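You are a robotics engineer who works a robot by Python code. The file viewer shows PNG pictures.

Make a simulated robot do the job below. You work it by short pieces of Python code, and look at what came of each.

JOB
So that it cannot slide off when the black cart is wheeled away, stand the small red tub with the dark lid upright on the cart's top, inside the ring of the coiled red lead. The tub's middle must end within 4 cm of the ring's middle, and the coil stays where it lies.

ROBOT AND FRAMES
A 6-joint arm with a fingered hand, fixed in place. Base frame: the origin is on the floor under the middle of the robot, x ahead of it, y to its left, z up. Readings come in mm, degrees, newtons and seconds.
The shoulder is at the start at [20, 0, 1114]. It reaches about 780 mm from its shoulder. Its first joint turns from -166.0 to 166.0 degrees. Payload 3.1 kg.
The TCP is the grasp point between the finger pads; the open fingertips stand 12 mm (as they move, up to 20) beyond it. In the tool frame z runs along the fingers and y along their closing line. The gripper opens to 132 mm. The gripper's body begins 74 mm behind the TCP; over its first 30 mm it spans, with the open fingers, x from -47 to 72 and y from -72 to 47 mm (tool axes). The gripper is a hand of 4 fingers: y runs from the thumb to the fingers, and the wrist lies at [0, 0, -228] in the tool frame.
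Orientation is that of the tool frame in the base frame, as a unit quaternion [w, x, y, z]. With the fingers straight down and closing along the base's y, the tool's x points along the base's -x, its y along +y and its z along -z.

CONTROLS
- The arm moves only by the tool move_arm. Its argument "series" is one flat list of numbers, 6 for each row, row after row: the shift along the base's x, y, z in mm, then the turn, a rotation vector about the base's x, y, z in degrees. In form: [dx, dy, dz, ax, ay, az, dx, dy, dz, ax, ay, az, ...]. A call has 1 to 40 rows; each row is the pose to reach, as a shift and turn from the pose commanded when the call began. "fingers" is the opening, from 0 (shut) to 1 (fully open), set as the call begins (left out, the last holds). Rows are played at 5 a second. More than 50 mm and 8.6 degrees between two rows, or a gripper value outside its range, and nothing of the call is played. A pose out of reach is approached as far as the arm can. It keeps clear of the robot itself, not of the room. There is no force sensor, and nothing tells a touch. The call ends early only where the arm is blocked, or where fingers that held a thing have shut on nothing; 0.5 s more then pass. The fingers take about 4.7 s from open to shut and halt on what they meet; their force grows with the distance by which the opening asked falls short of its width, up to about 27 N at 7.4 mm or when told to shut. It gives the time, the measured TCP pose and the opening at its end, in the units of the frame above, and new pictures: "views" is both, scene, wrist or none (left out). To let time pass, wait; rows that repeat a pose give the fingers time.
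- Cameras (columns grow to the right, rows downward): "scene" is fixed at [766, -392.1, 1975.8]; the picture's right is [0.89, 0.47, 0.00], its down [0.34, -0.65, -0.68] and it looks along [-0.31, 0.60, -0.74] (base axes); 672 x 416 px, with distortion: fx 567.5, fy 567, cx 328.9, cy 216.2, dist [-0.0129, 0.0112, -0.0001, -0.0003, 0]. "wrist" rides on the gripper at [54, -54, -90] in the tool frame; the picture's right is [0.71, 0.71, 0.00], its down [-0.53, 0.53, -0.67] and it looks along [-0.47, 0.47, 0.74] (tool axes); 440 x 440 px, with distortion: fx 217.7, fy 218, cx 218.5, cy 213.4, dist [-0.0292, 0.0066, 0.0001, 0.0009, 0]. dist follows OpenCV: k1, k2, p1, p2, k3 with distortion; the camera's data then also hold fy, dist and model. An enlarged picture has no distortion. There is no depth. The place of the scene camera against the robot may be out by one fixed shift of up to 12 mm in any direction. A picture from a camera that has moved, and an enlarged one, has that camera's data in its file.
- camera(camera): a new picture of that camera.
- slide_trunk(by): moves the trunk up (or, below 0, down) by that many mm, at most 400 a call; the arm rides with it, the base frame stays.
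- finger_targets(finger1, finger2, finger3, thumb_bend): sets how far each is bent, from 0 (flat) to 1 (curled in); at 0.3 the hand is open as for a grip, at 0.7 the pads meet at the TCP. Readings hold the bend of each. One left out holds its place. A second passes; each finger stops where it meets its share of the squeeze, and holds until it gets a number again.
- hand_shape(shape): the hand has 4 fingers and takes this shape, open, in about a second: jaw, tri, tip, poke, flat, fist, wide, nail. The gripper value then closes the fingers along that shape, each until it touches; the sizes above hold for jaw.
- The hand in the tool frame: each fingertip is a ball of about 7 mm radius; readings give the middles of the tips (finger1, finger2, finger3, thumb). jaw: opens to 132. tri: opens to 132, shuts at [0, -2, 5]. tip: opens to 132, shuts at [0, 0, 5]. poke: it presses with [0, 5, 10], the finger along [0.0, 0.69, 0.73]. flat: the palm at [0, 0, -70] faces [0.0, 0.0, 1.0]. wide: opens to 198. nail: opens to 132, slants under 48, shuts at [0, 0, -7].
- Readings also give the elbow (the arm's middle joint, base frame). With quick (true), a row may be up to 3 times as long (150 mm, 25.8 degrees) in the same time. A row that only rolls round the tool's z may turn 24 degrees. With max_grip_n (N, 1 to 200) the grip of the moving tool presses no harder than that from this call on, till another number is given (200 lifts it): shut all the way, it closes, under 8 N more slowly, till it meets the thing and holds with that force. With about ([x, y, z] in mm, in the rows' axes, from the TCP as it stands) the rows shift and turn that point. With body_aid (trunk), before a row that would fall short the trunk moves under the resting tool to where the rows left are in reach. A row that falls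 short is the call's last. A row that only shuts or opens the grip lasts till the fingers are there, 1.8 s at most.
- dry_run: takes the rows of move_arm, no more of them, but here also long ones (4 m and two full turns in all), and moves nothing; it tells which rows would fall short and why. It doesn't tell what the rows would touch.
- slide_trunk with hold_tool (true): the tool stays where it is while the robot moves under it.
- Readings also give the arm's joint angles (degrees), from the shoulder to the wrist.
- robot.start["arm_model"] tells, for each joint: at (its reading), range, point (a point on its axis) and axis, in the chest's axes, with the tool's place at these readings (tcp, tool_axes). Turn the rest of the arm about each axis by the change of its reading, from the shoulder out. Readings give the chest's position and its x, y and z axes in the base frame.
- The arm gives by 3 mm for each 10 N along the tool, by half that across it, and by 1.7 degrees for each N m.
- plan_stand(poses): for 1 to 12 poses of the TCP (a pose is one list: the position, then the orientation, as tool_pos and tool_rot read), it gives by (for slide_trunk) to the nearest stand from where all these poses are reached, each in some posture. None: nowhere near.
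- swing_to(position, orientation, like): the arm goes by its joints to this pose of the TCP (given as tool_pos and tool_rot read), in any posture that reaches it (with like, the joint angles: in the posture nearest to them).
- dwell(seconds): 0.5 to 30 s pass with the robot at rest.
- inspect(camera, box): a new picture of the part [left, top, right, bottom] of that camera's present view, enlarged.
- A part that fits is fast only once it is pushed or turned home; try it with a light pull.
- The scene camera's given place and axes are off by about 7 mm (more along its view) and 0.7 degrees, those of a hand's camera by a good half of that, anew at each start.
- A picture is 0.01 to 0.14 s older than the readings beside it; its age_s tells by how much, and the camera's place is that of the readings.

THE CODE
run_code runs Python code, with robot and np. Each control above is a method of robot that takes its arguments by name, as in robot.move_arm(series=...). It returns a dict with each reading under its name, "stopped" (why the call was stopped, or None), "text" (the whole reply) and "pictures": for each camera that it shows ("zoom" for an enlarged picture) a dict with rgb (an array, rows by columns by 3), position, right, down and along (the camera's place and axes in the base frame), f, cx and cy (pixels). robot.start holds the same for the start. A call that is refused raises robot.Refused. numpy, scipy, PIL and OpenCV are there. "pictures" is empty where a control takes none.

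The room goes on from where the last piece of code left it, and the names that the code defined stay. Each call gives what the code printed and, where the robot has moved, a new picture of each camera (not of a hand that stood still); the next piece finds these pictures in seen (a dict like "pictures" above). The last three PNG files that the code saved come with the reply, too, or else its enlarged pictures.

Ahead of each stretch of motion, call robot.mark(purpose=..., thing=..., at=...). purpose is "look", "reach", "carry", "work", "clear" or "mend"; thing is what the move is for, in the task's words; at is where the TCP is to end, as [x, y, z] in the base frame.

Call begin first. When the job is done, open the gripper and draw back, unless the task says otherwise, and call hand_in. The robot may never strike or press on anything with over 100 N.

Request:
begin()

```text
The code runs in /workdir/runs/start0.
time_s: 0.0
tool_pos: [361.3, 242.1, 1228.9]
tool_rot: [-0.001, 0.0, 1.0, -0.001]
finger_gap: 131.9
shape: jaw
bend: [0.3, 0.3, 0.3, 0.3]
fingertips: [[71.7, 0.3, 5.1], [0.8, 71.9, 4.5], [-72.3, -0.2, 4.7], [0.2, -73.4, 5.3]]
joint angles: [-35.3, 32.9, 0.0, 35.3, 0.0, 111.8, -54.7]
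elbow: [164.1, 105.1, 1323.6]
trunk travel left (down, up): [-239.0, 147.0]
chest position: [0.6, 2.0, 1114.2]
chest axes: [[1.0, 0.0, -0.001], [0.0, 1.0, -0.0014], [0.001, 0.0014, 1.0]]
at 0 s; pictures: scene, wrist
```

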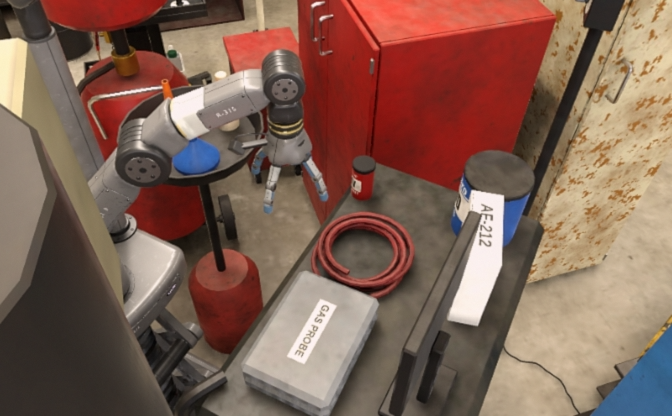

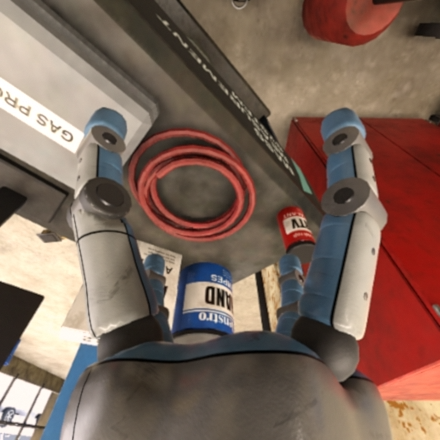

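```python
import json
from PIL import Image
S=robot.start
print({k:v for k,v in S.items() if k not in('pictures',)})
for c,p in S['pictures'].items():
    print(c,{k:v for k,v in p.items() if k!='rgb'})
z1=robot.inspect(camera='scene',box=[300,130,440,310])
z2=robot.inspect(camera='scene',box=[330,145,400,210])
z3=robot.inspect(camera='wrist',box=[250,180,340,270])
for z in (z1,z2,z3):
    p=z['pictures']['zoom'];print(p['rgb'].shape,{k:v for k,v in p.items() if k!='rgb'})
```

```text
{'stopped': None, 'text': 'time_s: 0.0\ntool_pos: [361.3, 242.1, 1228.9]\ntool_rot: [-0.001, 0.0, 1.0, -0.001]\nfinger_gap: 131.9\nshape: jaw\nbend: [0.3, 0.3, 0.3, 0.3]\nfingertips: [[71.7, 0.3, 5.1], [0.8, 71.9, 4.5], [-72.3, -0.2, 4.7], [0.2, -73.4, 5.3]]\njoint angles: [-35.3, 32.9, 0.0, 35.3, 0.0, 111.8, -54.7]\nelbow: [164.1, 105.1, 1323.6]\ntrunk travel left (down, up): [-239.0, 147.0]\nchest position: [0.6, 2.0, 1114.2]\nchest axes: [[1.0, 0.0, -0.001], [0.0, 1.0, -0.0014], [0.001, 0.0014, 1.0]]', 'time_s': 0.0, 'tool_pos': [361.3, 242.1, 1228.9], 'tool_rot': [-0.001, 0.0, 1.0, -0.001], 'finger_gap': 131.9, 'shape': 'jaw', 'bend': [0.3, 0.3, 0.3, 0.3], 'fingertips': [[71.7, 0.3, 5.1], [0.8, 71.9, 4.5], [-72.3, -0.2, 4.7], [0.2, -73.4, 5.3]], 'joint angles': [-35.3, 32.9, 0.0, 35.3, 0.0, 111.8, -54.7], 'elbow': [164.1, 105.1, 1323.6], 'trunk travel left (down, up)': [-239.0, 147.0], 'chest position': [0.6, 2.0, 1114.2], 'chest axes': [[1.0, 0.0, -0.001], [0.0, 1.0, -0.0014], [0.001, 0.0014, 1.0]], 'arm_model': {'at': [-35.26, 32.94, 0.0, 35.27, 0.02, 111.78, -54.73], 'range': [[-164.0, 164.0], [-84.0, 118.0], [0.0, 0.0], [2.0, 147.0], [-164.0, 164.0], [-115.0, 115.0], [-172.0, 172.0]], 'point': [[19.0, -1.3, -150.4], [18.9, -1.5, 0.7], [55.4, 24.2, 70.0], [163.6, 100.7, 213.3], [219.0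, 139.7, 276.7], [358.2, 238.2, 345.2], [358.3, 238.3, 275.2]], 'axis': [[0.001, 0.0014, -1.0], [-0.5773, 0.8165, 0.0005], [0.0, 0.0, 0.0], [-0.5773, 0.8165, 0.0005], [0.7578, 0.5355, 0.3728], [-0.5774, 0.8165, 0.0008], [0.0011, 0.0017, -1.0]], 'slides': [False, False, False, False, False, False, False], 'tcp': [358.5, 238.6, 117.3], 'tool_axes': [[-1.0, -0.0001, -0.0011], [-0.0001, 1.0, 0.0017], [0.0011, 0.0017, -1.0]]}}
scene {'position': array([ 766. , -392.1, 1975.8]), 'right': array([0.885 , 0.4655, 0.    ]), 'down': array([ 0.3433, -0.6526, -0.6754]), 'along': array([-0.3144,  0.5978, -0.7374]), 'f': 567.5, 'cx': 328.9, 'cy': 216.2, 'fy': 567.0, 'dist': array([-0.0129,  0.0112, -0.0001, -0.0003,  0.    ]), 'model': 'radial', 'age_s': 0.067}
wrist {'position': array([ 307.8,  187.4, 1319. ]), 'right': array([-7.076e-01,  7.066e-01, -3.000e-04]), 'down': array([0.5252, 0.5264, 0.6685]), 'along': array([ 0.4725,  0.4729, -0.7437]), 'f': 217.7, 'cx': 218.5, 'cy': 213.4, 'fy': 218.0, 'dist': array([-0.0292,  0.0066,  0.0001,  0.0009,  0.    ]), 'model': 'radial', 'age_s': 0.046}
(416, 672, 3) {'position': array([ 766. , -392.1, 1975.8]), 'right': array([0.885 , 0.4655, 0.    ]), 'down': array([ 0.3433, -0.6526, -0.6754]), 'along': array([-0.3144,  0.5978, -0.7374]), 'f': 1309.4, 'cx': 240.9, 'cy': 199.0, 'age_s': 0.067}
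(416, 672, 3) {'position': array([ 766. , -392.1, 1975.8]), 'right': array([0.885 , 0.4655, 0.    ]), 'down': array([ 0.3433, -0.6526, -0.6754]), 'along': array([-0.3144,  0.5978, -0.7374]), 'f': 3626.7, 'cx': 105.0, 'cy': 455.7, 'age_s': 0.067}
(440, 440, 3) {'position': array([ 307.8,  187.4, 1319. ]), 'right': array([-7.076e-01,  7.066e-01, -3.000e-04]), 'down': array([0.5252, 0.5264, 0.6685]), 'along': array([ 0.4725,  0.4729, -0.7437]), 'f': 1051.7, 'cx': -152.3, 'cy': 163.5, 'age_s': 0.046}
at 0 s; pictures: 002_zoom.png, 003_zoom.png, 004_zoom.png
```

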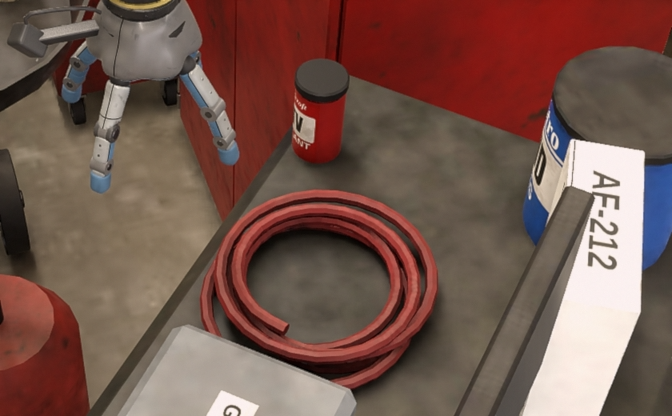

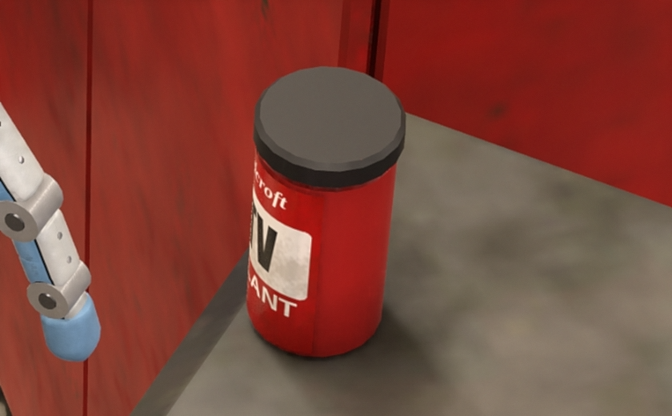

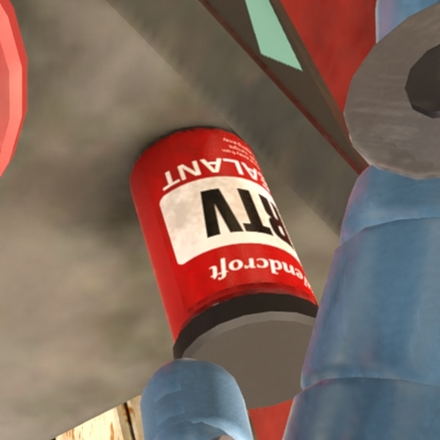

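```python
import cv2
def ray(p,u,v):
    f=p['f'];fy=p.get('fy',f)
    if 'dist' in p:
        K=np.array([[f,0,p['cx']],[0,fy,p['cy']],[0,0,1.]])
        x,y=cv2.undistortPoints(np.array([[[u,v]]],float),K,np.array(p['dist']))[0,0]
    else: x,y=(u-p['cx'])/f,(v-p['cy'])/fy
    d=x*p['right']+y*p['down']+p['along']
    return np.array(p['position'],float),d/np.linalg.norm(d)
def tri(*rs):
    A=np.zeros((3,3));b=np.zeros(3)
    for o,d in rs:
        M=np.eye(3)-np.outer(d,d);A+=M;b+=M@o
    X=np.linalg.solve(A,b)
    return X.round(1),[round(float(np.linalg.norm(np.cross(X-o,d))),1) for o,d in rs]
def atz(r,z):
    o,d=r;return o+d*(z-o[2])/d[2]
def proj(p,X):
    X=np.atleast_2d(X)-p['position']
    x=X@p['right']/(X@p['along']);y=X@p['down']/(X@p['along'])
    if 'dist' in p:
        k1,k2,p1,p2,k3=p['dist'];r2=x*x+y*y;s=1+k1*r2+k2*r2*r2
        x,y=x*s+2*p1*x*y+p2*(r2+2*x*x),y*s+p1*(r2+2*y*y)+2*p2*x*y
    return np.c_[p['f']*x+p['cx'],p.get('fy',p['f'])*y+p['cy']]
Z1,Z2,Z3=[z['pictures']['zoom'] for z in (z1,z2,z3)]
print('lid',tri(ray(Z2,329.5,116),ray(Z3,254,359)))
print('base',tri(ray(Z2,315,310),ray(Z3,192,168)))
z4=robot.inspect(camera='wrist',box=[115,110,270,265]);Z4=z4['pictures']['zoom']
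z5=robot.inspect(camera='scene',box=[300,205,430,305]);Z5=z5['pictures']['zoom']
z6=robot.inspect(camera='scene',box=[230,100,350,225]);Z6=z6['pictures']['zoom']
from scipy.spatial.transform import Rotation as R
def Rq(q): return R.from_quat([q[1],q[2],q[3],q[0]])
tips=Rq(S['tool_rot']).apply(S['fingertips'])+S['tool_pos']
print(tips,proj(Z6,tips),proj(Z1,tips),proj(Z2,tips),proj(S['pictures']['wrist'],tips))
```

```text
lid (array([ 402. ,  465.4, 1124.4]), [8.0, 8.0])
base (array([ 401.2,  462.5, 1036.8]), [4.4, 4.4])
[[ 289.58994282  242.38994282 1223.94282011]
 [ 360.49085782  313.99085782 1224.25781828]
 [ 433.59045582  241.89045582 1224.05581909]
 [ 361.08954722  168.68954722 1223.74722091]] [[245.4929879  265.02071208]
 [413.63379504 228.65226801]
 [466.90775994 349.93217183]
 [284.84903685 391.98556878]] [[ 88.30658694 114.62882321]
 [205.0856528   89.36979777]
 [242.08609286 173.60249605]
 [115.64059771 202.80989963]] [[-317.64436472  222.01361931]
 [   5.80350314  152.05263905]
 [ 108.28517105  385.35547   ]
 [-241.93621071  466.2524385 ]] [[344.74520125 105.66935323]
 [291.46387274 256.74743304]
 [148.32965889 256.96195673]
 [ 93.61205879 101.41971298]]
at 0 s; pictures: 005_zoom.png, 006_zoom.png, 007_zoom.png
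```

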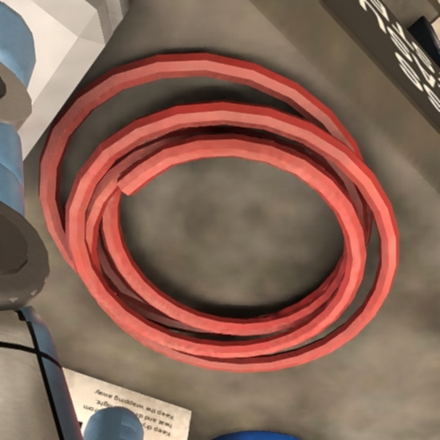

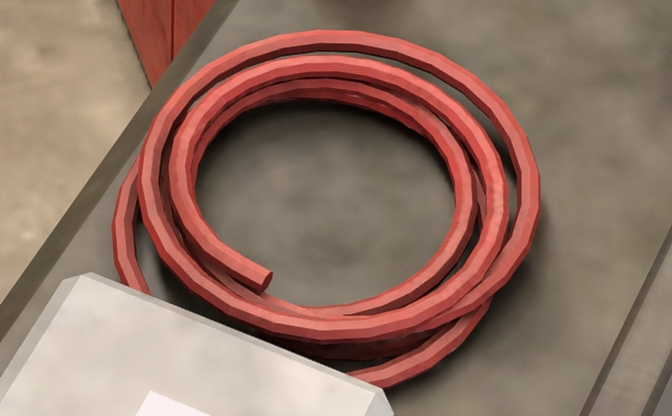

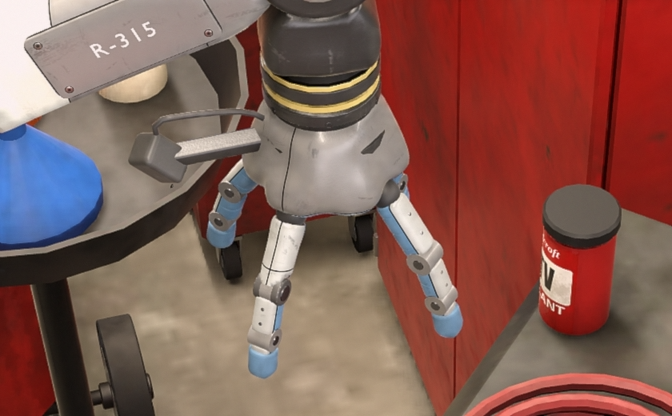

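```python
za=robot.inspect(camera='wrist',box=[60,85,160,185])['pictures']['zoom']
zb=robot.inspect(camera='wrist',box=[290,85,390,185])['pictures']['zoom']
zc=robot.inspect(camera='wrist',box=[125,190,325,390])['pictures']['zoom']
for z in (za,zb,zc): print(proj(z,tips).round(1),z['f'])
```

```text
[[1232.2   95.5]
 [ 999.9  743.1]
 [ 389.9  744.2]
 [ 149.7   76. ]] 924.0
[[ 239.4   94.8]
 [   6.5  744.1]
 [-605.1  745.1]
 [-845.9   75.3]] 926.3
[[ 481.6 -183.9]
 [ 363.7  144.8]
 [  54.1  145.3]
 [ -67.8 -193.8]] 468.9
at 0 s; pictures: 008_zoom.png, 009_zoom.png, 010_zoom.png
```

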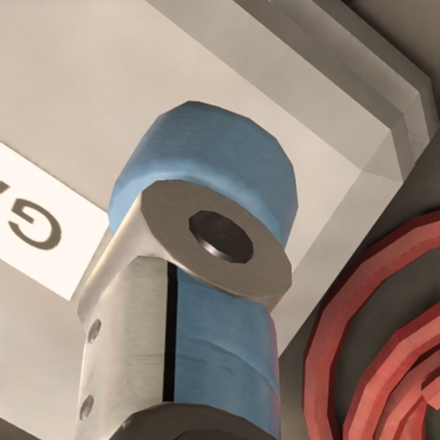

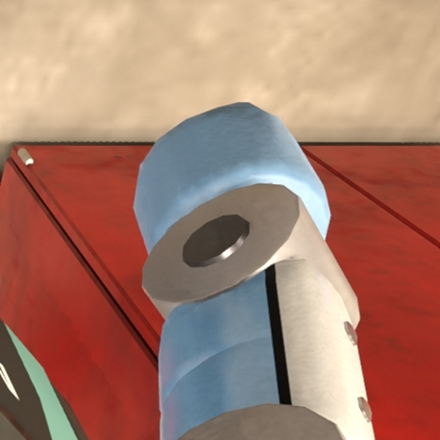

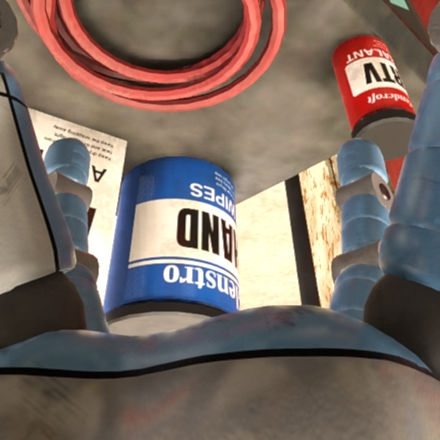

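```python
from scipy.optimize import least_squares
def adj(p,e):
    # e: shift (right,down,along) mm, turn (right,down,along) deg
    q=dict(p);B=np.array([p['right'],p['down'],p['along']]).T
    q['position']=np.array(p['position'])+B@e[:3]
    B2=B@R.from_rotvec(np.radians(e[3:6])).as_matrix()
    q['right'],q['down'],q['along']=B2.T
    return q
def save_big(p,name,box,s,pts=()):
    im=cv2.resize(np.ascontiguousarray(p['rgb'][box[1]:box[3],box[0]:box[2]]),None,fx=s,fy=s,interpolation=cv2.INTER_CUBIC)
    for u,v in pts: cv2.circle(im,(int((u-box[0]+.5)*s),int((v-box[1]+.5)*s)),1,(0,255,0),-1)
    Image.fromarray(im).save(name)
def circ(c,r,n=60):
    a=np.linspace(0,2*np.pi,n,endpoint=False);return np.c_[c[0]+r*np.cos(a),c[1]+r*np.sin(a),np.full(n,c[2])]
lidS=[(257,113),(275,82),(300,70),(330,66),(365,72),(390,89),(403,117),(392,145),(365,162),(330,167),(295,160),(268,141)]
baseS=[(250,322),(265,342),(290,354),(315,357),(345,353),(368,340),(380,322)]
lidW=[(184,353),(205,332),(240,316),(275,310),(312,316),(262,407),(290,401)]
baseW=[(133,165),(150,145),(180,131),(210,127),(232,131)]
def res(x):
    es,ew=x[:6],x[6:12];tx,ty,z0,zt,rb,rl=x[12:18];E=x[18:21];dz=x[21]
    r=[*(es[:3]/np.array([5,5,8])),*(es[3:]/0.5),*(ew[:3]/3),*(ew[3:]/0.3),dz/3]
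    T=tips+[0,0,dz]
    for i,uv in ((0,(220,236)),(3,(262,364)),(2,(448,324))): r+=list((proj(adj(Z6,es),T[i])[0]-uv)/2)
    for z,i,uv,s in ((za,3,(197,160),15),(zb,0,(230,162),15),(zc,2,(68,158),4),(zc,1,(361,158),4)): r+=list((proj(adj(z,ew),T[i])[0]-uv)/s)
    for z,e,P,zz,rr in ((Z2,es,lidS,zt,rl),(Z2,es,baseS,z0,rb),(Z3,ew,lidW,zt,rl),(Z3,ew,baseW,z0,rb)):
        c=adj(z,e)
        for uv in P: r.append((np.linalg.norm(atz(ray(c,*uv),zz)[:2]-[tx,ty])-rr)/0.7)
    r+=list((proj(adj(Z5,es),E)[0]-(267,280))/2)+list((proj(adj(Z4,ew),E)[0]-(124,187))/2)
    return np.array(r)
x0=np.r_[np.zeros(12),402,465,1035,1124,25,27,490,260,1070,0]
sol=least_squares(res,x0);x=sol.x
np.set_printoptions(suppress=True,precision=2,linewidth=150)
print(x,sol.cost);print(np.sqrt(np.diag(np.linalg.inv(sol.jac.T@sol.jac))))
es,ew=x[:6],x[6:12]
def fitc(P):
    P=np.array(P)[:,:2];A=np.c_[2*P,np.ones(len(P))];s=np.linalg.lstsq(A,(P**2).sum(1),rcond=None)[0]
    return s[:2],np.sqrt(s[2]+s[0]**2+s[1]**2)
inS=[(196,185),(215,135),(260,108),(320,99),(390,111),(440,150),(455,195),(435,255),(390,292),(330,307),(225,243)]
outS=[(140,150),(180,85),(250,42),(340,29),(440,50),(510,110),(541,195),(520,270),(470,335),(400,383),(115,250)]
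inW=[(120,215),(150,180),(215,155),(280,165),(330,205),(344,245),(320,290),(260,318),(200,314),(150,280)]
outW=[(40,190),(70,100),(140,58),(210,52),(290,80),(355,140),(398,235),(375,315),(300,362),(230,372),(140,342),(70,270)]
for dzz in (10,20,30):
    zz=x[14]+dzz
    print(zz,[fitc([atz(ray(adj(z,e),*uv),zz) for uv in P]) for z,e,P in ((Z5,es,inS),(Z4,ew,inW),(Z5,es,outS),(Z4,ew,outW))])
```

```text
[  -0.53    2.25   13.31   -0.71    0.66   -0.16   -1.28   -3.47   -5.75    0.48   -0.06   -0.02  409.07  485.33 1000.28 1096.58   25.15   26.31
  493.39  240.06 1034.99   -0.03] 22.953720701717526
[3.62 3.66 6.26 0.2  0.2  0.26 0.94 1.55 1.74 0.22 0.23 0.23 1.17 2.67 4.05 3.33 0.64 0.25 1.38 1.48 3.41 2.15]
1010.2829211312094 [(array([489.62, 318.75]), np.float64(66.78752291194135)), (array([496.74, 319.78]), np.float64(66.64496211520373)), (array([491.51, 321.05]), np.float64(111.28286646517297)), (array([500.52, 314.83]), np.float64(115.47101488647445))]
1020.2829211312094 [(array([492.48, 311.36]), np.float64(66.08758069699286)), (array([490.54, 315.35]), np.float64(64.49977279964088)), (array([494.34, 313.64]), np.float64(110.11660707055351)), (array([494.2 , 310.55]), np.float64(111.75419699761882))]
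1030.2829211312094 [(array([495.33, 303.98]), np.float64(65.38763848204555)), (array([484.34, 310.91]), np.float64(62.35458348407671)), (array([497.18, 306.24]), np.float64(108.95034767593195)), (array([487.88, 306.27]), np.float64(108.03737910876974))]
at 0 s; pictures: none, as the robot has not moved
```

```python
PS,PW=S['pictures']['scene'],S['pictures']['wrist']
cs=lambda z:adj(z,es);cw=lambda z:adj(z,ew)
print('case top corner',tri(ray(cs(Z5),79,278),ray(cw(za),358,157)))
for uv in [(303,272),(378,301),(243,368),(325,405)]:
    print('case',[atz(ray(cs(PS),*uv),z) for z in (1060,1090)])
for uv in [(378,164),(541,222),(345,188),(222,368)]:
    print('cart',atz(ray(cs(PS),*uv),1000))
print('blue lid',[atz(ray(cs(PS),499,174),z) for z in (1150,1200)])
R0=Rq([0,0,1,0])
def ori(az,tilt,yaw):
    t=np.array([-np.sin(np.radians(az)),np.cos(np.radians(az)),0])
    return R.from_rotvec(-t*np.radians(tilt))*R.from_euler('z',yaw,degrees=True)*R0
def qw(r): q=r.as_quat();return [float(q[3]),*map(float,q[:3])]
G=np.array([409,485,1066.]);P=np.array([493,313,1066.])
for tilt in (22,25,28,32):
  for yo in (0,-90):
    rg=ori(51,tilt,51+yo);rp=ori(33.5,tilt,33.5+yo)
    rows=[*(G-S['tool_pos']),*np.degrees((rg*R0.inv()).as_rotvec()),*(P-S['tool_pos']),*np.degrees((rp*R0.inv()).as_rotvec())]
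    print(tilt,yo,rg.apply([0,0,1]),robot.dry_run(series=[float(a) for a in rows])['text'])
    print('   ',robot.plan_stand(poses=[[*map(float,G),*qw(rg)],[*map(float,G+[0,0,75]),*qw(rg)],[*map(float,P),*qw(rp)]])['text'])
```

```text
case top corner (array([ 424.3,  177.7, 1067.5]), [0.3, 0.3])
case [array([ 421.11,  181.58, 1060.  ]), array([ 432.43,  162.75, 1090.  ])]
case [array([ 579.2 ,  188.65, 1060.  ]), array([ 585.27,  169.59, 1090.  ])]
case [array([ 429.25,  -45.12, 1060.  ]), array([ 440.29,  -56.42, 1090.  ])]
case [array([ 585.08,  -37.97, 1060.  ]), array([ 590.95,  -49.5 , 1090.  ])]
cart [ 401.84  595.82 1000.  ]
cart [ 808.58  594.26 1000.  ]
cart [ 366.54  482.06 1000.  ]
cart [ 373.08  -40.46 1000.  ]
blue lid [array([ 692.14,  533.8 , 1150.  ]), array([ 696.43,  477.34, 1200.  ])]
22 0 [ 0.24  0.29 -0.93] would fall short: row 1 (row 1: the arm is stretched; short by 42.0 mm and 8.0 degrees; another posture of the arm reaches the last pose; with body_aid the robot looks for a place from which the rows are in reach)
fingertips at the last pose, as now bent (base frame): [[437.0, 276.0, 1035.0], [453.0, 373.0, 1062.0], [549.0, 349.0, 1089.0], [533.0, 252.0, 1062.0]]
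    by: None
22 -90 [ 0.24  0.29 -0.93] would fall short: row 1 (row 1: the arm is stretched; short by 38.0 mm and 5.0 degrees; another posture of the arm reaches the last pose; with body_aid the robot looks for a place from which the rows are in reach)
fingertips at the last pose, as now bent (base frame): [[453.0, 373.0, 1062.0], [549.0, 349.0, 1089.0], [533.0, 253.0, 1062.0], [437.0, 275.0, 1035.0]]
    by: None
25 0 [ 0.27  0.33 -0.91] every row is in reach
fingertips at the last pose, as now bent (base frame): [[439.0, 277.0, 1032.0], [453.0, 373.0, 1063.0], [548.0, 349.0, 1093.0], [533.0, 252.0, 1063.0]]
    by: None
25 -90 [ 0.27  0.33 -0.91] every row is in reach
fingertips at the last pose, as now bent (base frame): [[453.0, 373.0, 1063.0], [548.0, 349.0, 1093.0], [533.0, 253.0, 1063.0], [438.0, 276.0, 1032.0]]
    by: None
28 0 [ 0.3   0.36 -0.88] every row is in reach
fingertips at the last pose, as now bent (base frame): [[440.0, 278.0, 1029.0], [454.0, 373.0, 1063.0], [546.0, 348.0, 1096.0], [534.0, 252.0, 1063.0]]
    by: None
28 -90 [ 0.3   0.36 -0.88] every row is in reach
fingertips at the last pose, as now bent (base frame): [[454.0, 373.0, 1063.0], [546.0, 348.0, 1096.0], [533.0, 253.0, 1063.0], [440.0, 277.0, 1028.0]]
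    by: None
32 0 [ 0.33  0.41 -0.85] every row is in reach
fingertips at the last pose, as now bent (base frame): [[443.0, 279.0, 1025.0], [454.0, 373.0, 1063.0], [545.0, 347.0, 1101.0], [534.0, 252.0, 1063.0]]
    by: 100.0
32 -90 [ 0.33  0.41 -0.85] every row is in reach
fingertips at the last pose, as now bent (base frame): [[454.0, 373.0, 1063.0], [545.0, 347.0, 1101.0], [533.0, 253.0, 1063.0], [442.0, 279.0, 1024.0]]
    by: 100.0
at 0 s; pictures: scene, wrist
```

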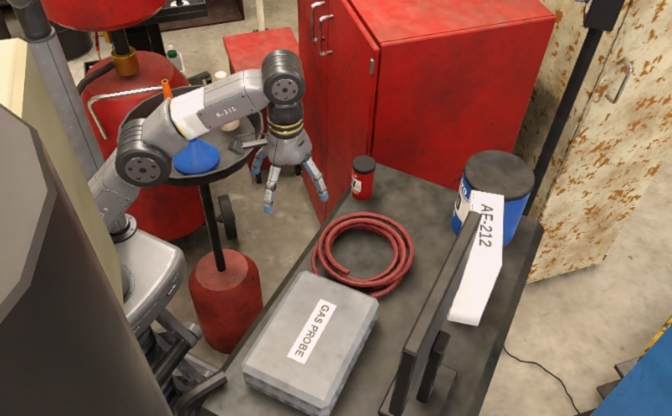

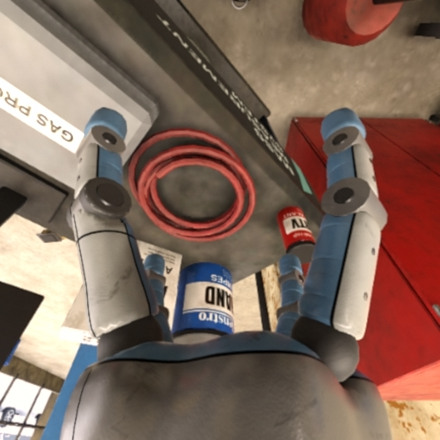

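```python
from scipy.spatial.transform import Slerp
cur_p=np.array(S['tool_pos']);cur_r=Rq(S['tool_rot'])
def bez(C,t):
    C=[np.array(c,float) for c in C]
    while len(C)>1: C=[a*(1-t)+b*t for a,b in zip(C[:-1],C[1:])]
    return C[0]
def rows_for(C,r1,n):
    out=[];rv=(r1*cur_r.inv()).as_rotvec()
    for i in range(1,n+1):
        t=i/n;s=0.35*t+0.65*(3*t*t-2*t**3)
        out.append([*(bez([cur_p,*C],s)-cur_p),*np.degrees(rv*s)])
    return np.array(out)
flat=lambda r:[float(a) for a in np.ravel(r)]
rg=ori(51,28,51);ax=rg.apply([0,0,1])
pre=G-90*ax
rows=rows_for([pre-60*ax],rg,1)
rows=rows_for([pre-60*ax,pre],rg,11)
print(rows[:,:3]+cur_p,np.linalg.norm(np.diff(rows[:,:3],axis=0),axis=1),np.linalg.norm(np.diff(rows[:,3:],axis=0),axis=1))
d=robot.dry_run(series=flat(rows));print(d['text'])
if 'every row is in reach' in d['text']:
    robot.mark(purpose='reach',thing='small red tub with the dark lid',at=flat(G))
    m1=robot.move_arm(series=flat(rows),views='both');print(m1['text'])
    cur_p=pre.copy();cur_r=rg
```

```text
[[ 361.65  259.41 1225.99]
 [ 362.32  284.96 1221.25]
 [ 363.41  315.06 1214.82]
 [ 364.98  346.21 1206.9 ]
 [ 367.05  375.48 1197.75]
 [ 369.59  400.73 1187.72]
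 [ 372.46  420.73 1177.3 ]
 [ 375.48  435.17 1167.12]
 [ 378.35  444.49 1157.88]
 [ 380.78  449.74 1150.39]
 [ 382.41  452.16 1145.47]] [26.   30.79 32.18 30.74 27.29 22.74 17.92 13.44  9.46  5.73] [4.24 5.42 6.27 6.78 6.95 6.78 6.27 5.42 4.24 2.71]
would fall short: row 4, 5, 6 (row 4: the arm is stretched; short by 10.0 mm and 2.0 degrees; another posture of the arm reaches the last pose; with body_aid the robot looks for a place from which the rows are in reach)
fingertips at the last pose, as now bent (base frame): [[342.0, 403.0, 1108.0], [326.0, 498.0, 1142.0], [422.0, 502.0, 1176.0], [439.0, 407.0, 1142.0]]
at 0 s; pictures: scene, wrist
```

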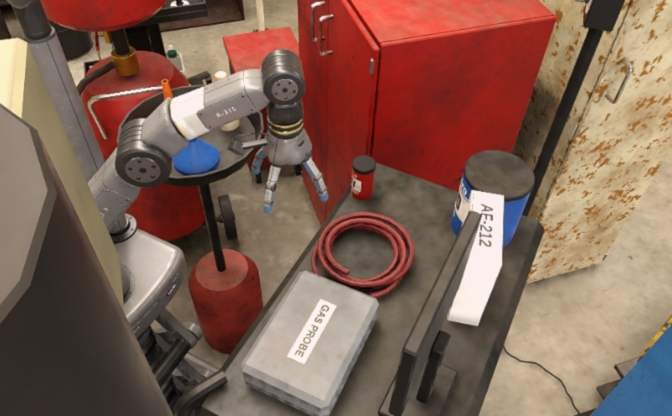

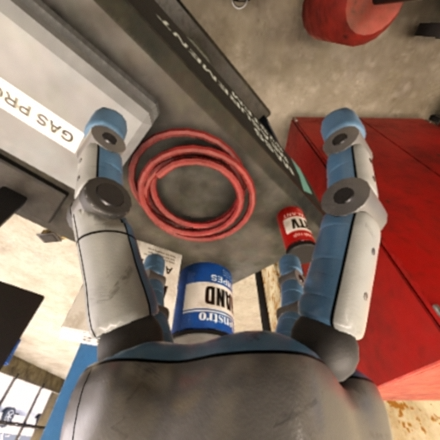

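```python
rows=rows_for([pre],rg,11)
def stretch(rows,sh=1115):
    out=[]
    for r in rows:
        w=cur_p+r[:3]+(R.from_rotvec(np.radians(r[3:]))*cur_r).apply([0,0,-228])
        out.append(np.linalg.norm(w-[19.6,0.7,sh]))
    return np.array(out)
print(stretch(rows))
for r in rows[5:]:
    T=(R.from_rotvec(np.radians(r[3:]))*cur_r).apply(S['fingertips'])+cur_p+r[:3]
    print([(round(np.linalg.norm(t[:2]-[406,476])),round(t[2])) for t in T])
d=robot.dry_run(series=flat(rows));print(d['text'])
if 'every row is in reach' in d['text']:
    robot.mark(purpose='reach',thing='small red tub with the dark lid',at=flat(G))
    m1=robot.move_arm(series=flat(rows),views='both');print(m1['text'])
    cur_p=pre.copy();cur_r=rg
```

```text
[539.24 536.9  534.1  531.17 528.45 526.26 524.85 524.31 524.55 525.25 525.96]
[(174, 1158), (85, 1182), (88, 1197), (180, 1173)]
[(154, 1144), (78, 1171), (60, 1192), (151, 1164)]
[(134, 1132), (75, 1162), (36, 1186), (125, 1156)]
[(117, 1121), (76, 1153), (22, 1182), (103, 1149)]
[(103, 1113), (79, 1146), (26, 1178), (87, 1144)]
[(94, 1107), (82, 1141), (33, 1175), (77, 1141)]
every row is in reach
fingertips at the last pose, as now bent (base frame): [[342.0, 403.0, 1108.0], [326.0, 498.0, 1142.0], [422.0, 502.0, 1176.0], [439.0, 407.0, 1142.0]]
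time_s: 3.5
tool_pos: [381.6, 450.8, 1146.9]
tool_rot: [0.218, -0.416, 0.877, 0.104]
finger_gap: 131.9
shape: jaw
bend: [0.3, 0.3, 0.3, 0.3]
fingertips: [[71.7, 0.3, 5.1], [0.8, 71.9, 4.5], [-72.3, -0.2, 4.7], [0.2, -73.4, 5.3]]
joint angles: [-51.3, 39.3, 0.0, 48.5, -0.1, 64.2, -89.6]
elbow: [145.4, 156.6, 1304.5]
joints allow a turn about the tool's z of: [260.0, -80.0]
trunk travel left (down, up): [-239.0, 147.0]
chest position: [0.5, 2.3, 1114.2]
chest axes: [[1.0, 0.0, -0.0009], [0.0, 1.0, -0.0017], [0.0009, 0.0017, 1.0]]
at 3 s; pictures: scene, wrist
```

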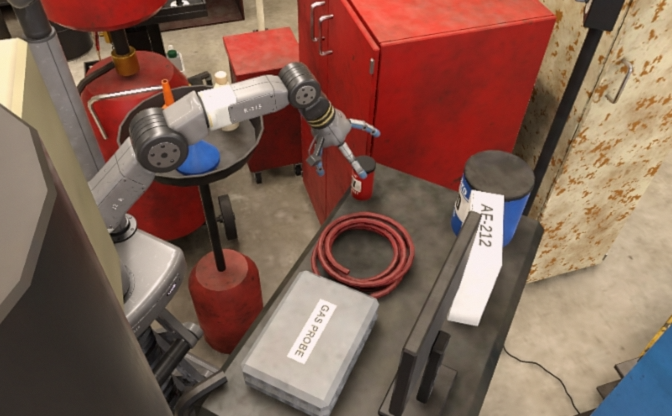

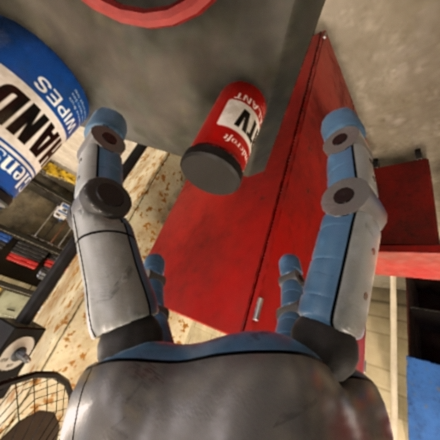

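```python
W2=robot.inspect(camera='wrist',box=[160,72,290,202])['pictures']['zoom']
S2=robot.inspect(camera='scene',box=[290,105,410,205])['pictures']['zoom']
tips2=Rq(m1['tool_rot']).apply(m1['fingertips'])+m1['tool_pos']
print(proj(cs(S2),tips2))
tx,ty,z0,zt,rb,rl=x[12:18]
save_big(W2,'w2.png',[0,0,440,440],2,np.r_[proj(cw(W2),circ([tx,ty,zt],rl)),proj(cw(W2),circ([tx,ty,z0],rb))])
save_big(S2,'s2.png',[0,0,672,416],2,proj(cs(S2),tips2))
save_big(Z3,'z3.png',[0,0,440,440],2,np.r_[proj(cw(Z3),circ([tx,ty,zt],rl)),proj(cw(Z3),circ([tx,ty,z0],rb))])
```

```text
[[214.65 277.91]
 [269.84 116.39]
 [441.68 117.6 ]
 [387.96 290.11]]
at 3 s; pictures: w2.png, s2.png, z3.png
```

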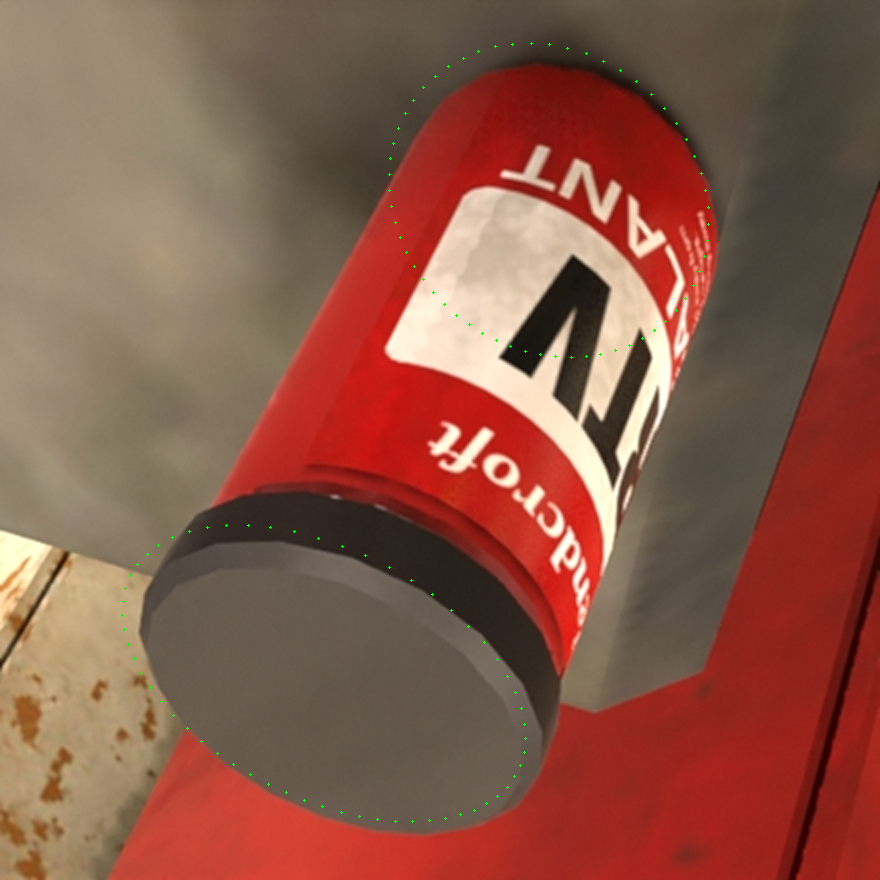

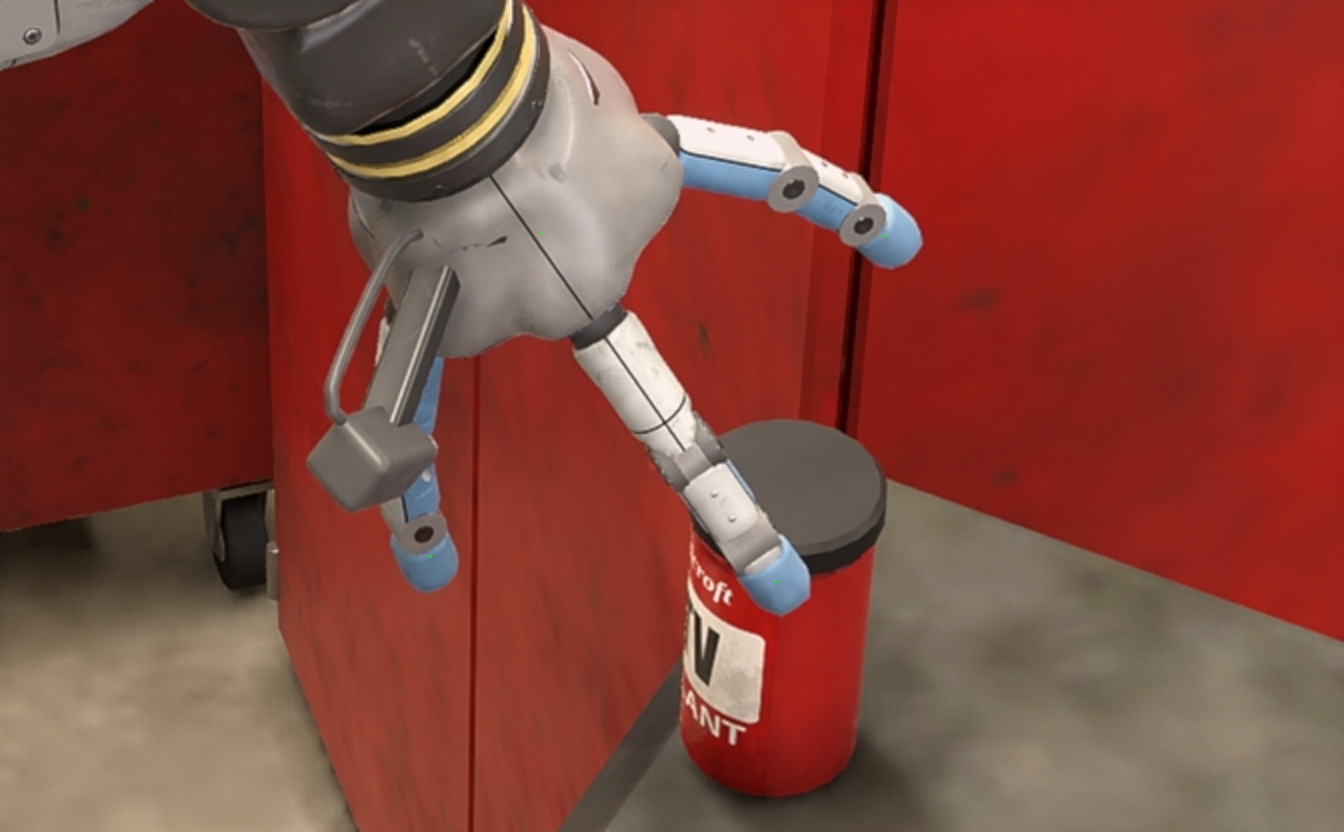

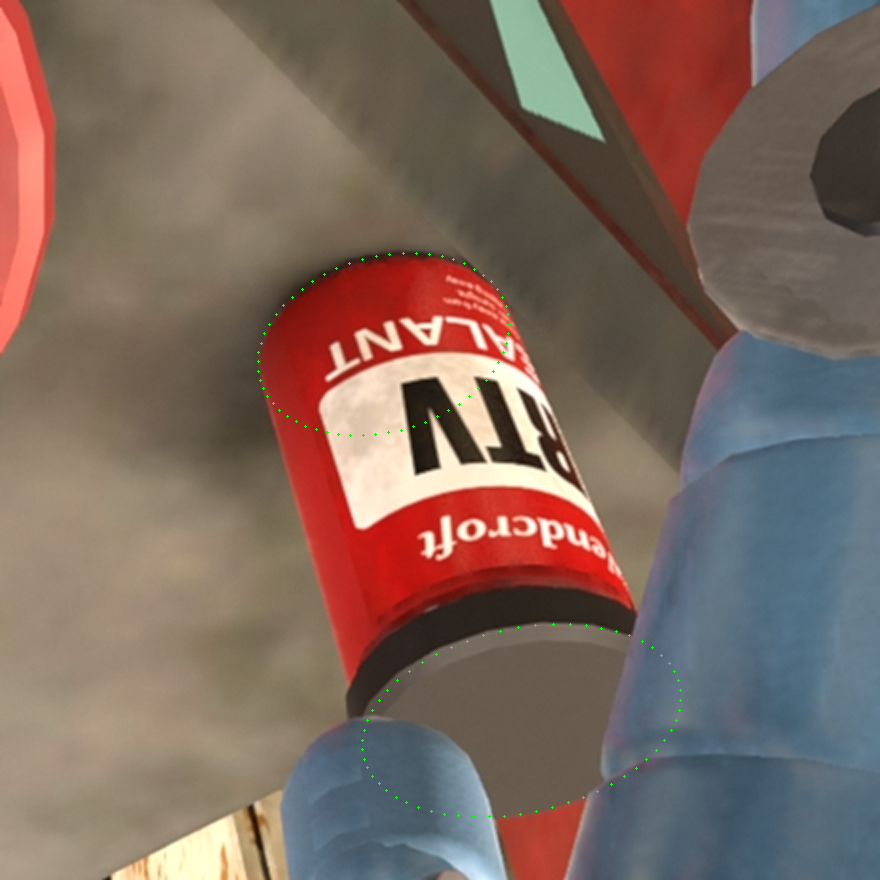

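```python
h=lambda P:[((u+.5)/2-.5,(v+.5)/2-.5) for u,v in P]
lidW2=h([(140,635),(160,575),(215,543),(290,541),(370,565),(450,612),(515,680),(543,745),(520,803),(470,828),(410,833),(330,815),(240,775),(175,715)])
baseW2=h([(440,103),(480,75),(535,63),(590,71),(650,105),(695,160),(716,215)])
def res2(x,wt=1.0):
    es,ew=x[:6],x[6:12];tx,ty,z0,zt,rb,rl=x[12:18];dz=x[21]
    r=list(res(x[:22]))
    for k in range(19,27): r[k]*=wt
    T=tips2-ax*dz
    for i,uv in ((0,(214,281)),(3,(390,292)),(2,(446,119))): r+=list((proj(adj(S2,es),T[i])[0]-uv)/2.5)
    c=adj(W2,ew)
    for P,zz,rr in ((lidW2,zt,rl),(baseW2,z0,rb)):
        for uv in P: r.append((np.linalg.norm(atz(ray(c,*uv),zz)[:2]-[tx,ty])-rr)/0.8)
    V=x[22:25]
    r+=list((proj(c,V)[0]-h([(592,268)])[0])/2)+list((proj(adj(Z3,ew),V)[0]-h([(420,379)])[0])/2)+list((proj(adj(Z2,es),V)[0]-(266,267))/2)
    return np.array(r)
for wt in (1,0.3,0):
    s2=least_squares(lambda y:res2(y,wt),np.r_[x,400,460,1030])
    print(wt,s2.x,s2.cost);print('   ',np.sqrt(np.diag(np.linalg.inv(s2.jac.T@s2.jac)))[12:18])
    if wt==0.3: x2=s2.x
```

```text
1 [   2.05    3.64   14.46   -0.59    0.5    -0.33   -2.24   -3.66   -6.4     0.49    0.33   -0.17  406.95  486.66  999.87 1096.47   24.95   26.42
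  492.51  240.99 1035.21    0.29  395.04  465.89 1034.03] 28.137052661414895
    [0.61 1.39 2.2  1.83 0.52 0.19]
0.3 [   2.7     3.79   14.44   -0.59    0.47   -0.37   -1.18   -3.84   -5.65    0.53    0.3    -0.25  406.43  487.5   998.7  1095.34   25.07   26.45
  492.36  241.71 1034.04   -0.13  394.53  466.65 1032.8 ] 25.955612848822767
    [0.84 1.76 2.6  2.27 0.53 0.19]
0 [   2.86    3.66   14.69   -0.6     0.46   -0.37   -0.71   -3.97   -5.05    0.55    0.31   -0.28  406.14  488.02  998.04 1094.7    25.11   26.46
  492.18  242.2  1033.4    -0.18  394.25  467.13 1032.14] 25.538236883291518
    [0.96 1.96 2.81 2.5  0.53 0.19]
at 3 s; pictures: none, as the robot has not moved
```

```python
es,ew=x2[:6],x2[6:12]
tub=np.array([406.5,487.3,998.7])
G=np.array([406.5,487.3,1066.])-9*ax
cur_p=np.array(m1['tool_pos'])
rows=rows_for([G],rg,7);print(G,stretch(rows))
robot.mark(purpose='reach',thing='small red tub with the dark lid',at=flat(G))
m2=robot.move_arm(series=flat(rows),fingers=0.75,max_grip_n=20,views='both');print(m2['text'])
cur_p=G.copy()
W3=m2['pictures']['wrist']
save_big(W3,'w3.png',[60,40,400,380],3,np.r_[proj(cw(W3),circ([*tub[:2],1095.3],26.45)),proj(cw(W3),circ(tub,25))])
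S3=robot.inspect(camera='scene',box=[300,125,420,225])['pictures']['zoom']
save_big(S3,'s3.png',[0,0,672,416],2)
```

```text
[ 403.84  484.02 1073.95] [525.52 526.29 527.61 529.45 531.61 533.63 534.98]
time_s: 5.3
tool_pos: [403.3, 484.3, 1073.1]
tool_rot: [0.218, -0.416, 0.877, 0.104]
finger_gap: 96.7
shape: jaw
bend: [0.4, 0.4, 0.4, 0.41]
fingertips: [[56.5, -0.2, 4.6], [0.3, 55.9, 5.0], [-56.3, 0.4, 4.9], [0.2, -56.4, 5.7]]
joint angles: [-51.6, 51.8, 0.0, 41.4, -0.3, 58.8, -89.1]
elbow: [168.5, 183.2, 1257.9]
joints allow a turn about the tool's z of: [260.0, -80.0]
trunk travel left (down, up): [-239.0, 147.0]
chest position: [0.8, 2.1, 1114.0]
chest axes: [[1.0, 0.0, -0.0011], [0.0, 1.0, -0.002], [0.0011, 0.002, 1.0]]
at 5 s; pictures: scene, wrist, w3.png, s3.png
```

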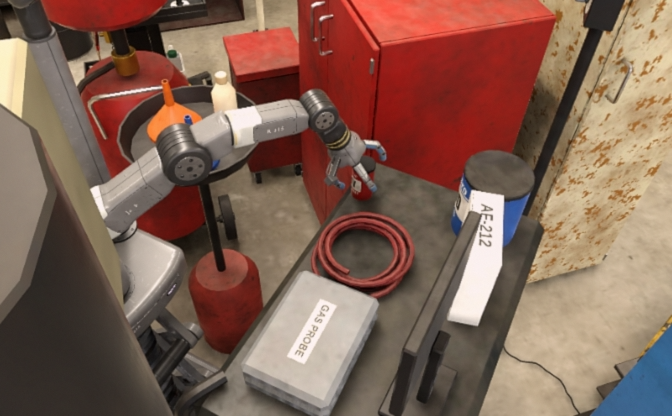

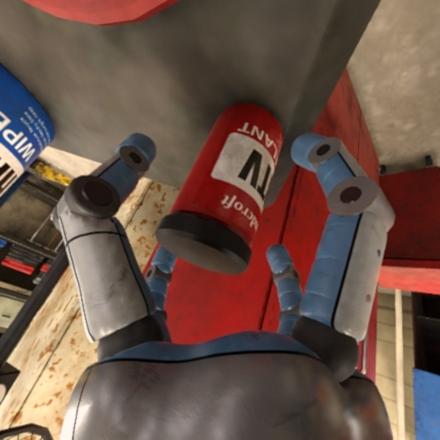

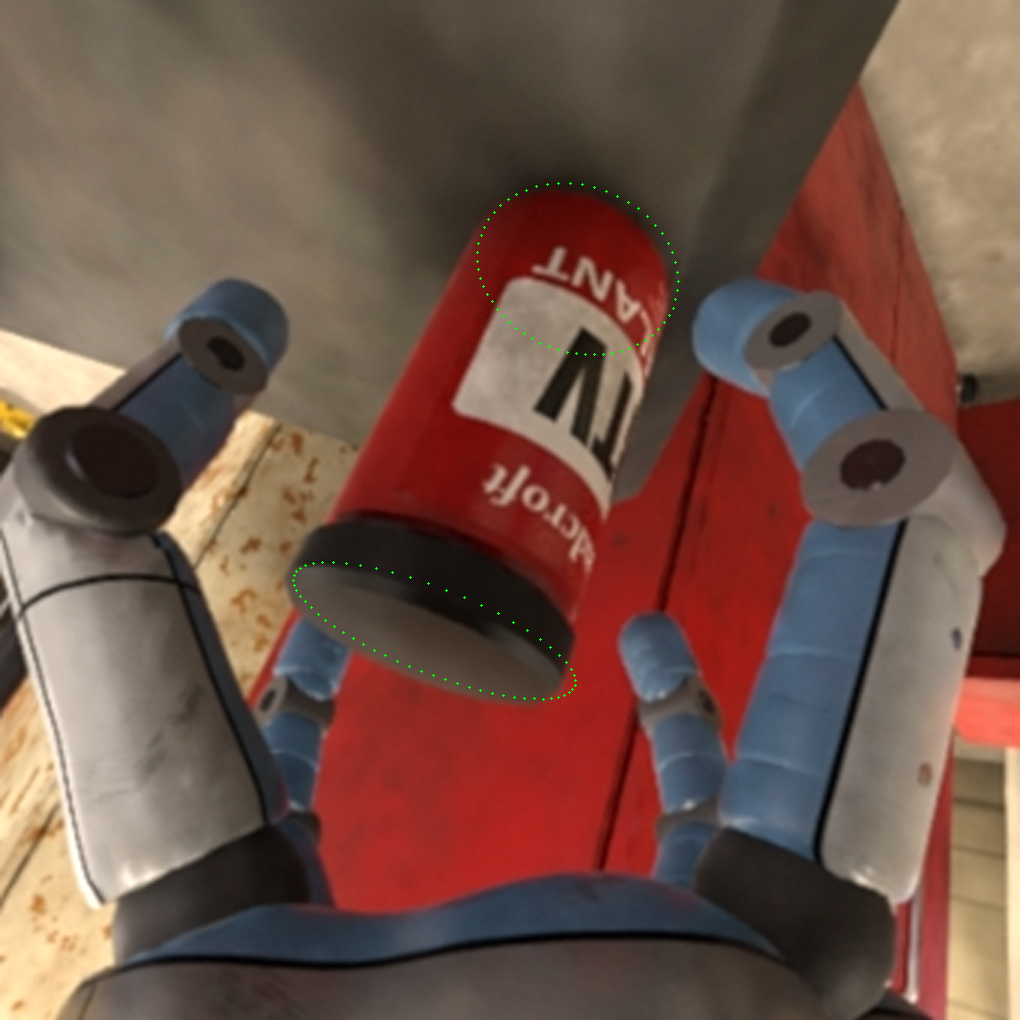

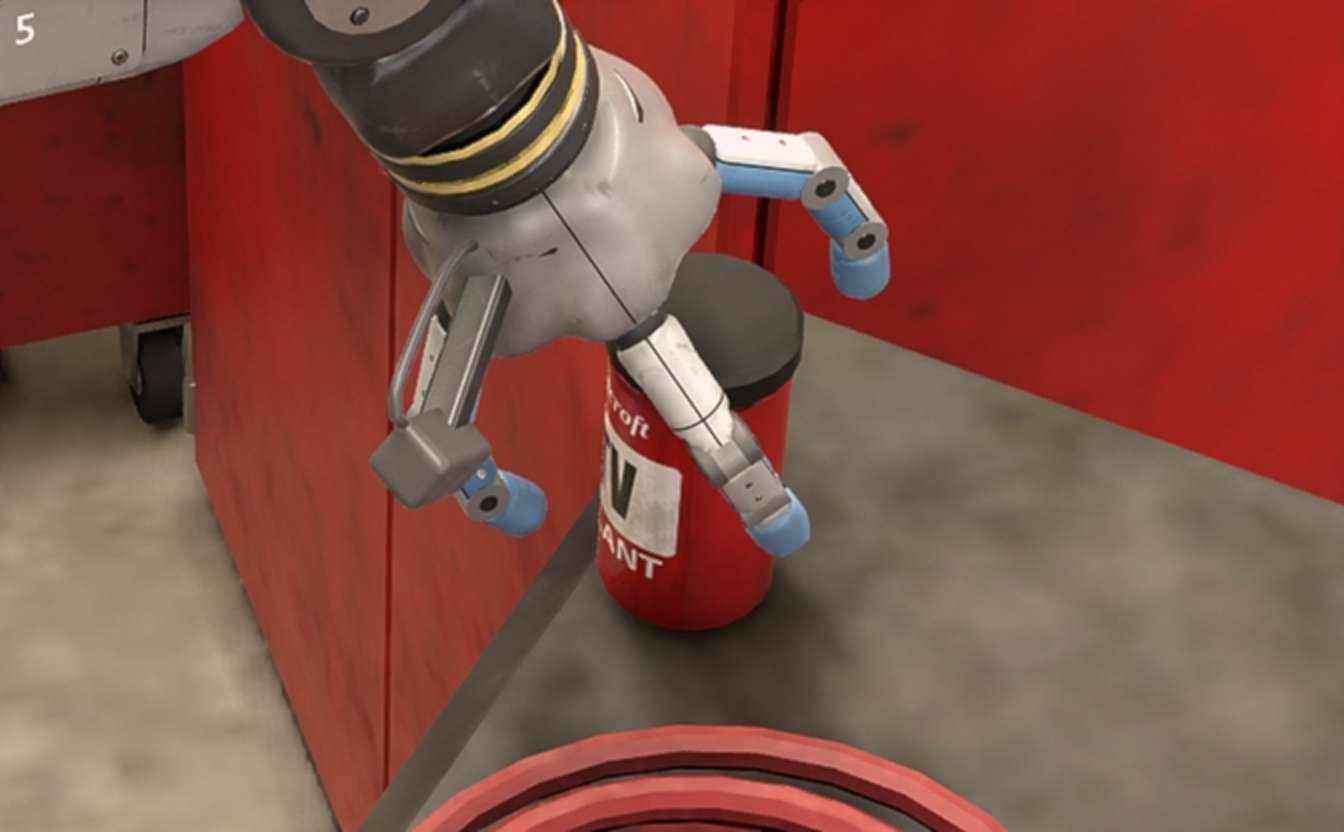

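```python
Rt=Rq(m2['tool_rot']);pt=np.array(m2['tool_pos'])
tb={}
for name,dv,rad in (('f1',[1,0,0],25.5),('f2',[0,1,0],25.5),('f3',[-1,0,0],26.5),('th',[0,-1,0],25.5)):
    for r in np.arange(60,20,-0.1):
        q=pt+Rt.apply(np.array(dv)*r+[0,0,5])
        if np.linalg.norm(q[:2]-tub[:2])<rad+7: break
    tb[name]=0.3+(73-r)/165;print(name,round(r,1),q,tb[name])
m3=robot.finger_targets(finger1=round(tb['f1']-0.003,3),finger2=0.7,finger3=round(tb['f3']-0.003,3),thumb_bend=0.7);print(m3['text'])
W4=robot.camera(camera='wrist')['pictures']['wrist']
save_big(W4,'w4.png',[60,40,400,380],3,np.r_[proj(cw(W4),circ([*tub[:2],1095.3],26.45)),proj(cw(W4),circ(tub,25))])
S4=robot.inspect(camera='scene',box=[300,125,420,225])['pictures']['zoom']
save_big(S4,'s4.png',[0,0,672,416],2)
```

```text
f1 34.5 [ 385.49  462.52 1052.51] 0.5333333333333355
f2 31.8 [ 380.15  506.23 1068.72] 0.5496969696969721
f3 40.1 [ 427.2   513.54 1087.48] 0.49939393939394106
th 33.0 [ 430.34  465.25 1068.65] 0.5424242424242447
time_s: 6.5
tool_pos: [403.1, 484.1, 1073.3]
tool_rot: [0.218, -0.416, 0.877, 0.105]
finger_gap: 25.2
shape: fingers
bend: [0.53, 0.49, 0.49, 0.67]
fingertips: [[35.0, 0.2, 4.9], [-0.9, 39.4, 9.8], [-41.2, 0.2, 5.2], [0.2, -18.6, 8.9]]
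joint angles: [-51.7, 51.6, 0.0, 41.6, -0.3, 58.7, -89.1]
elbow: [168.5, 183.2, 1257.9]
trunk travel left (down, up): [-239.0, 147.0]
chest position: [0.8, 1.9, 1114.0]
chest axes: [[1.0, 0.0, -0.0011], [0.0, 1.0, -0.0018], [0.0011, 0.0018, 1.0]]
at 6 s; pictures: scene, wrist, w4.png, s4.png
```

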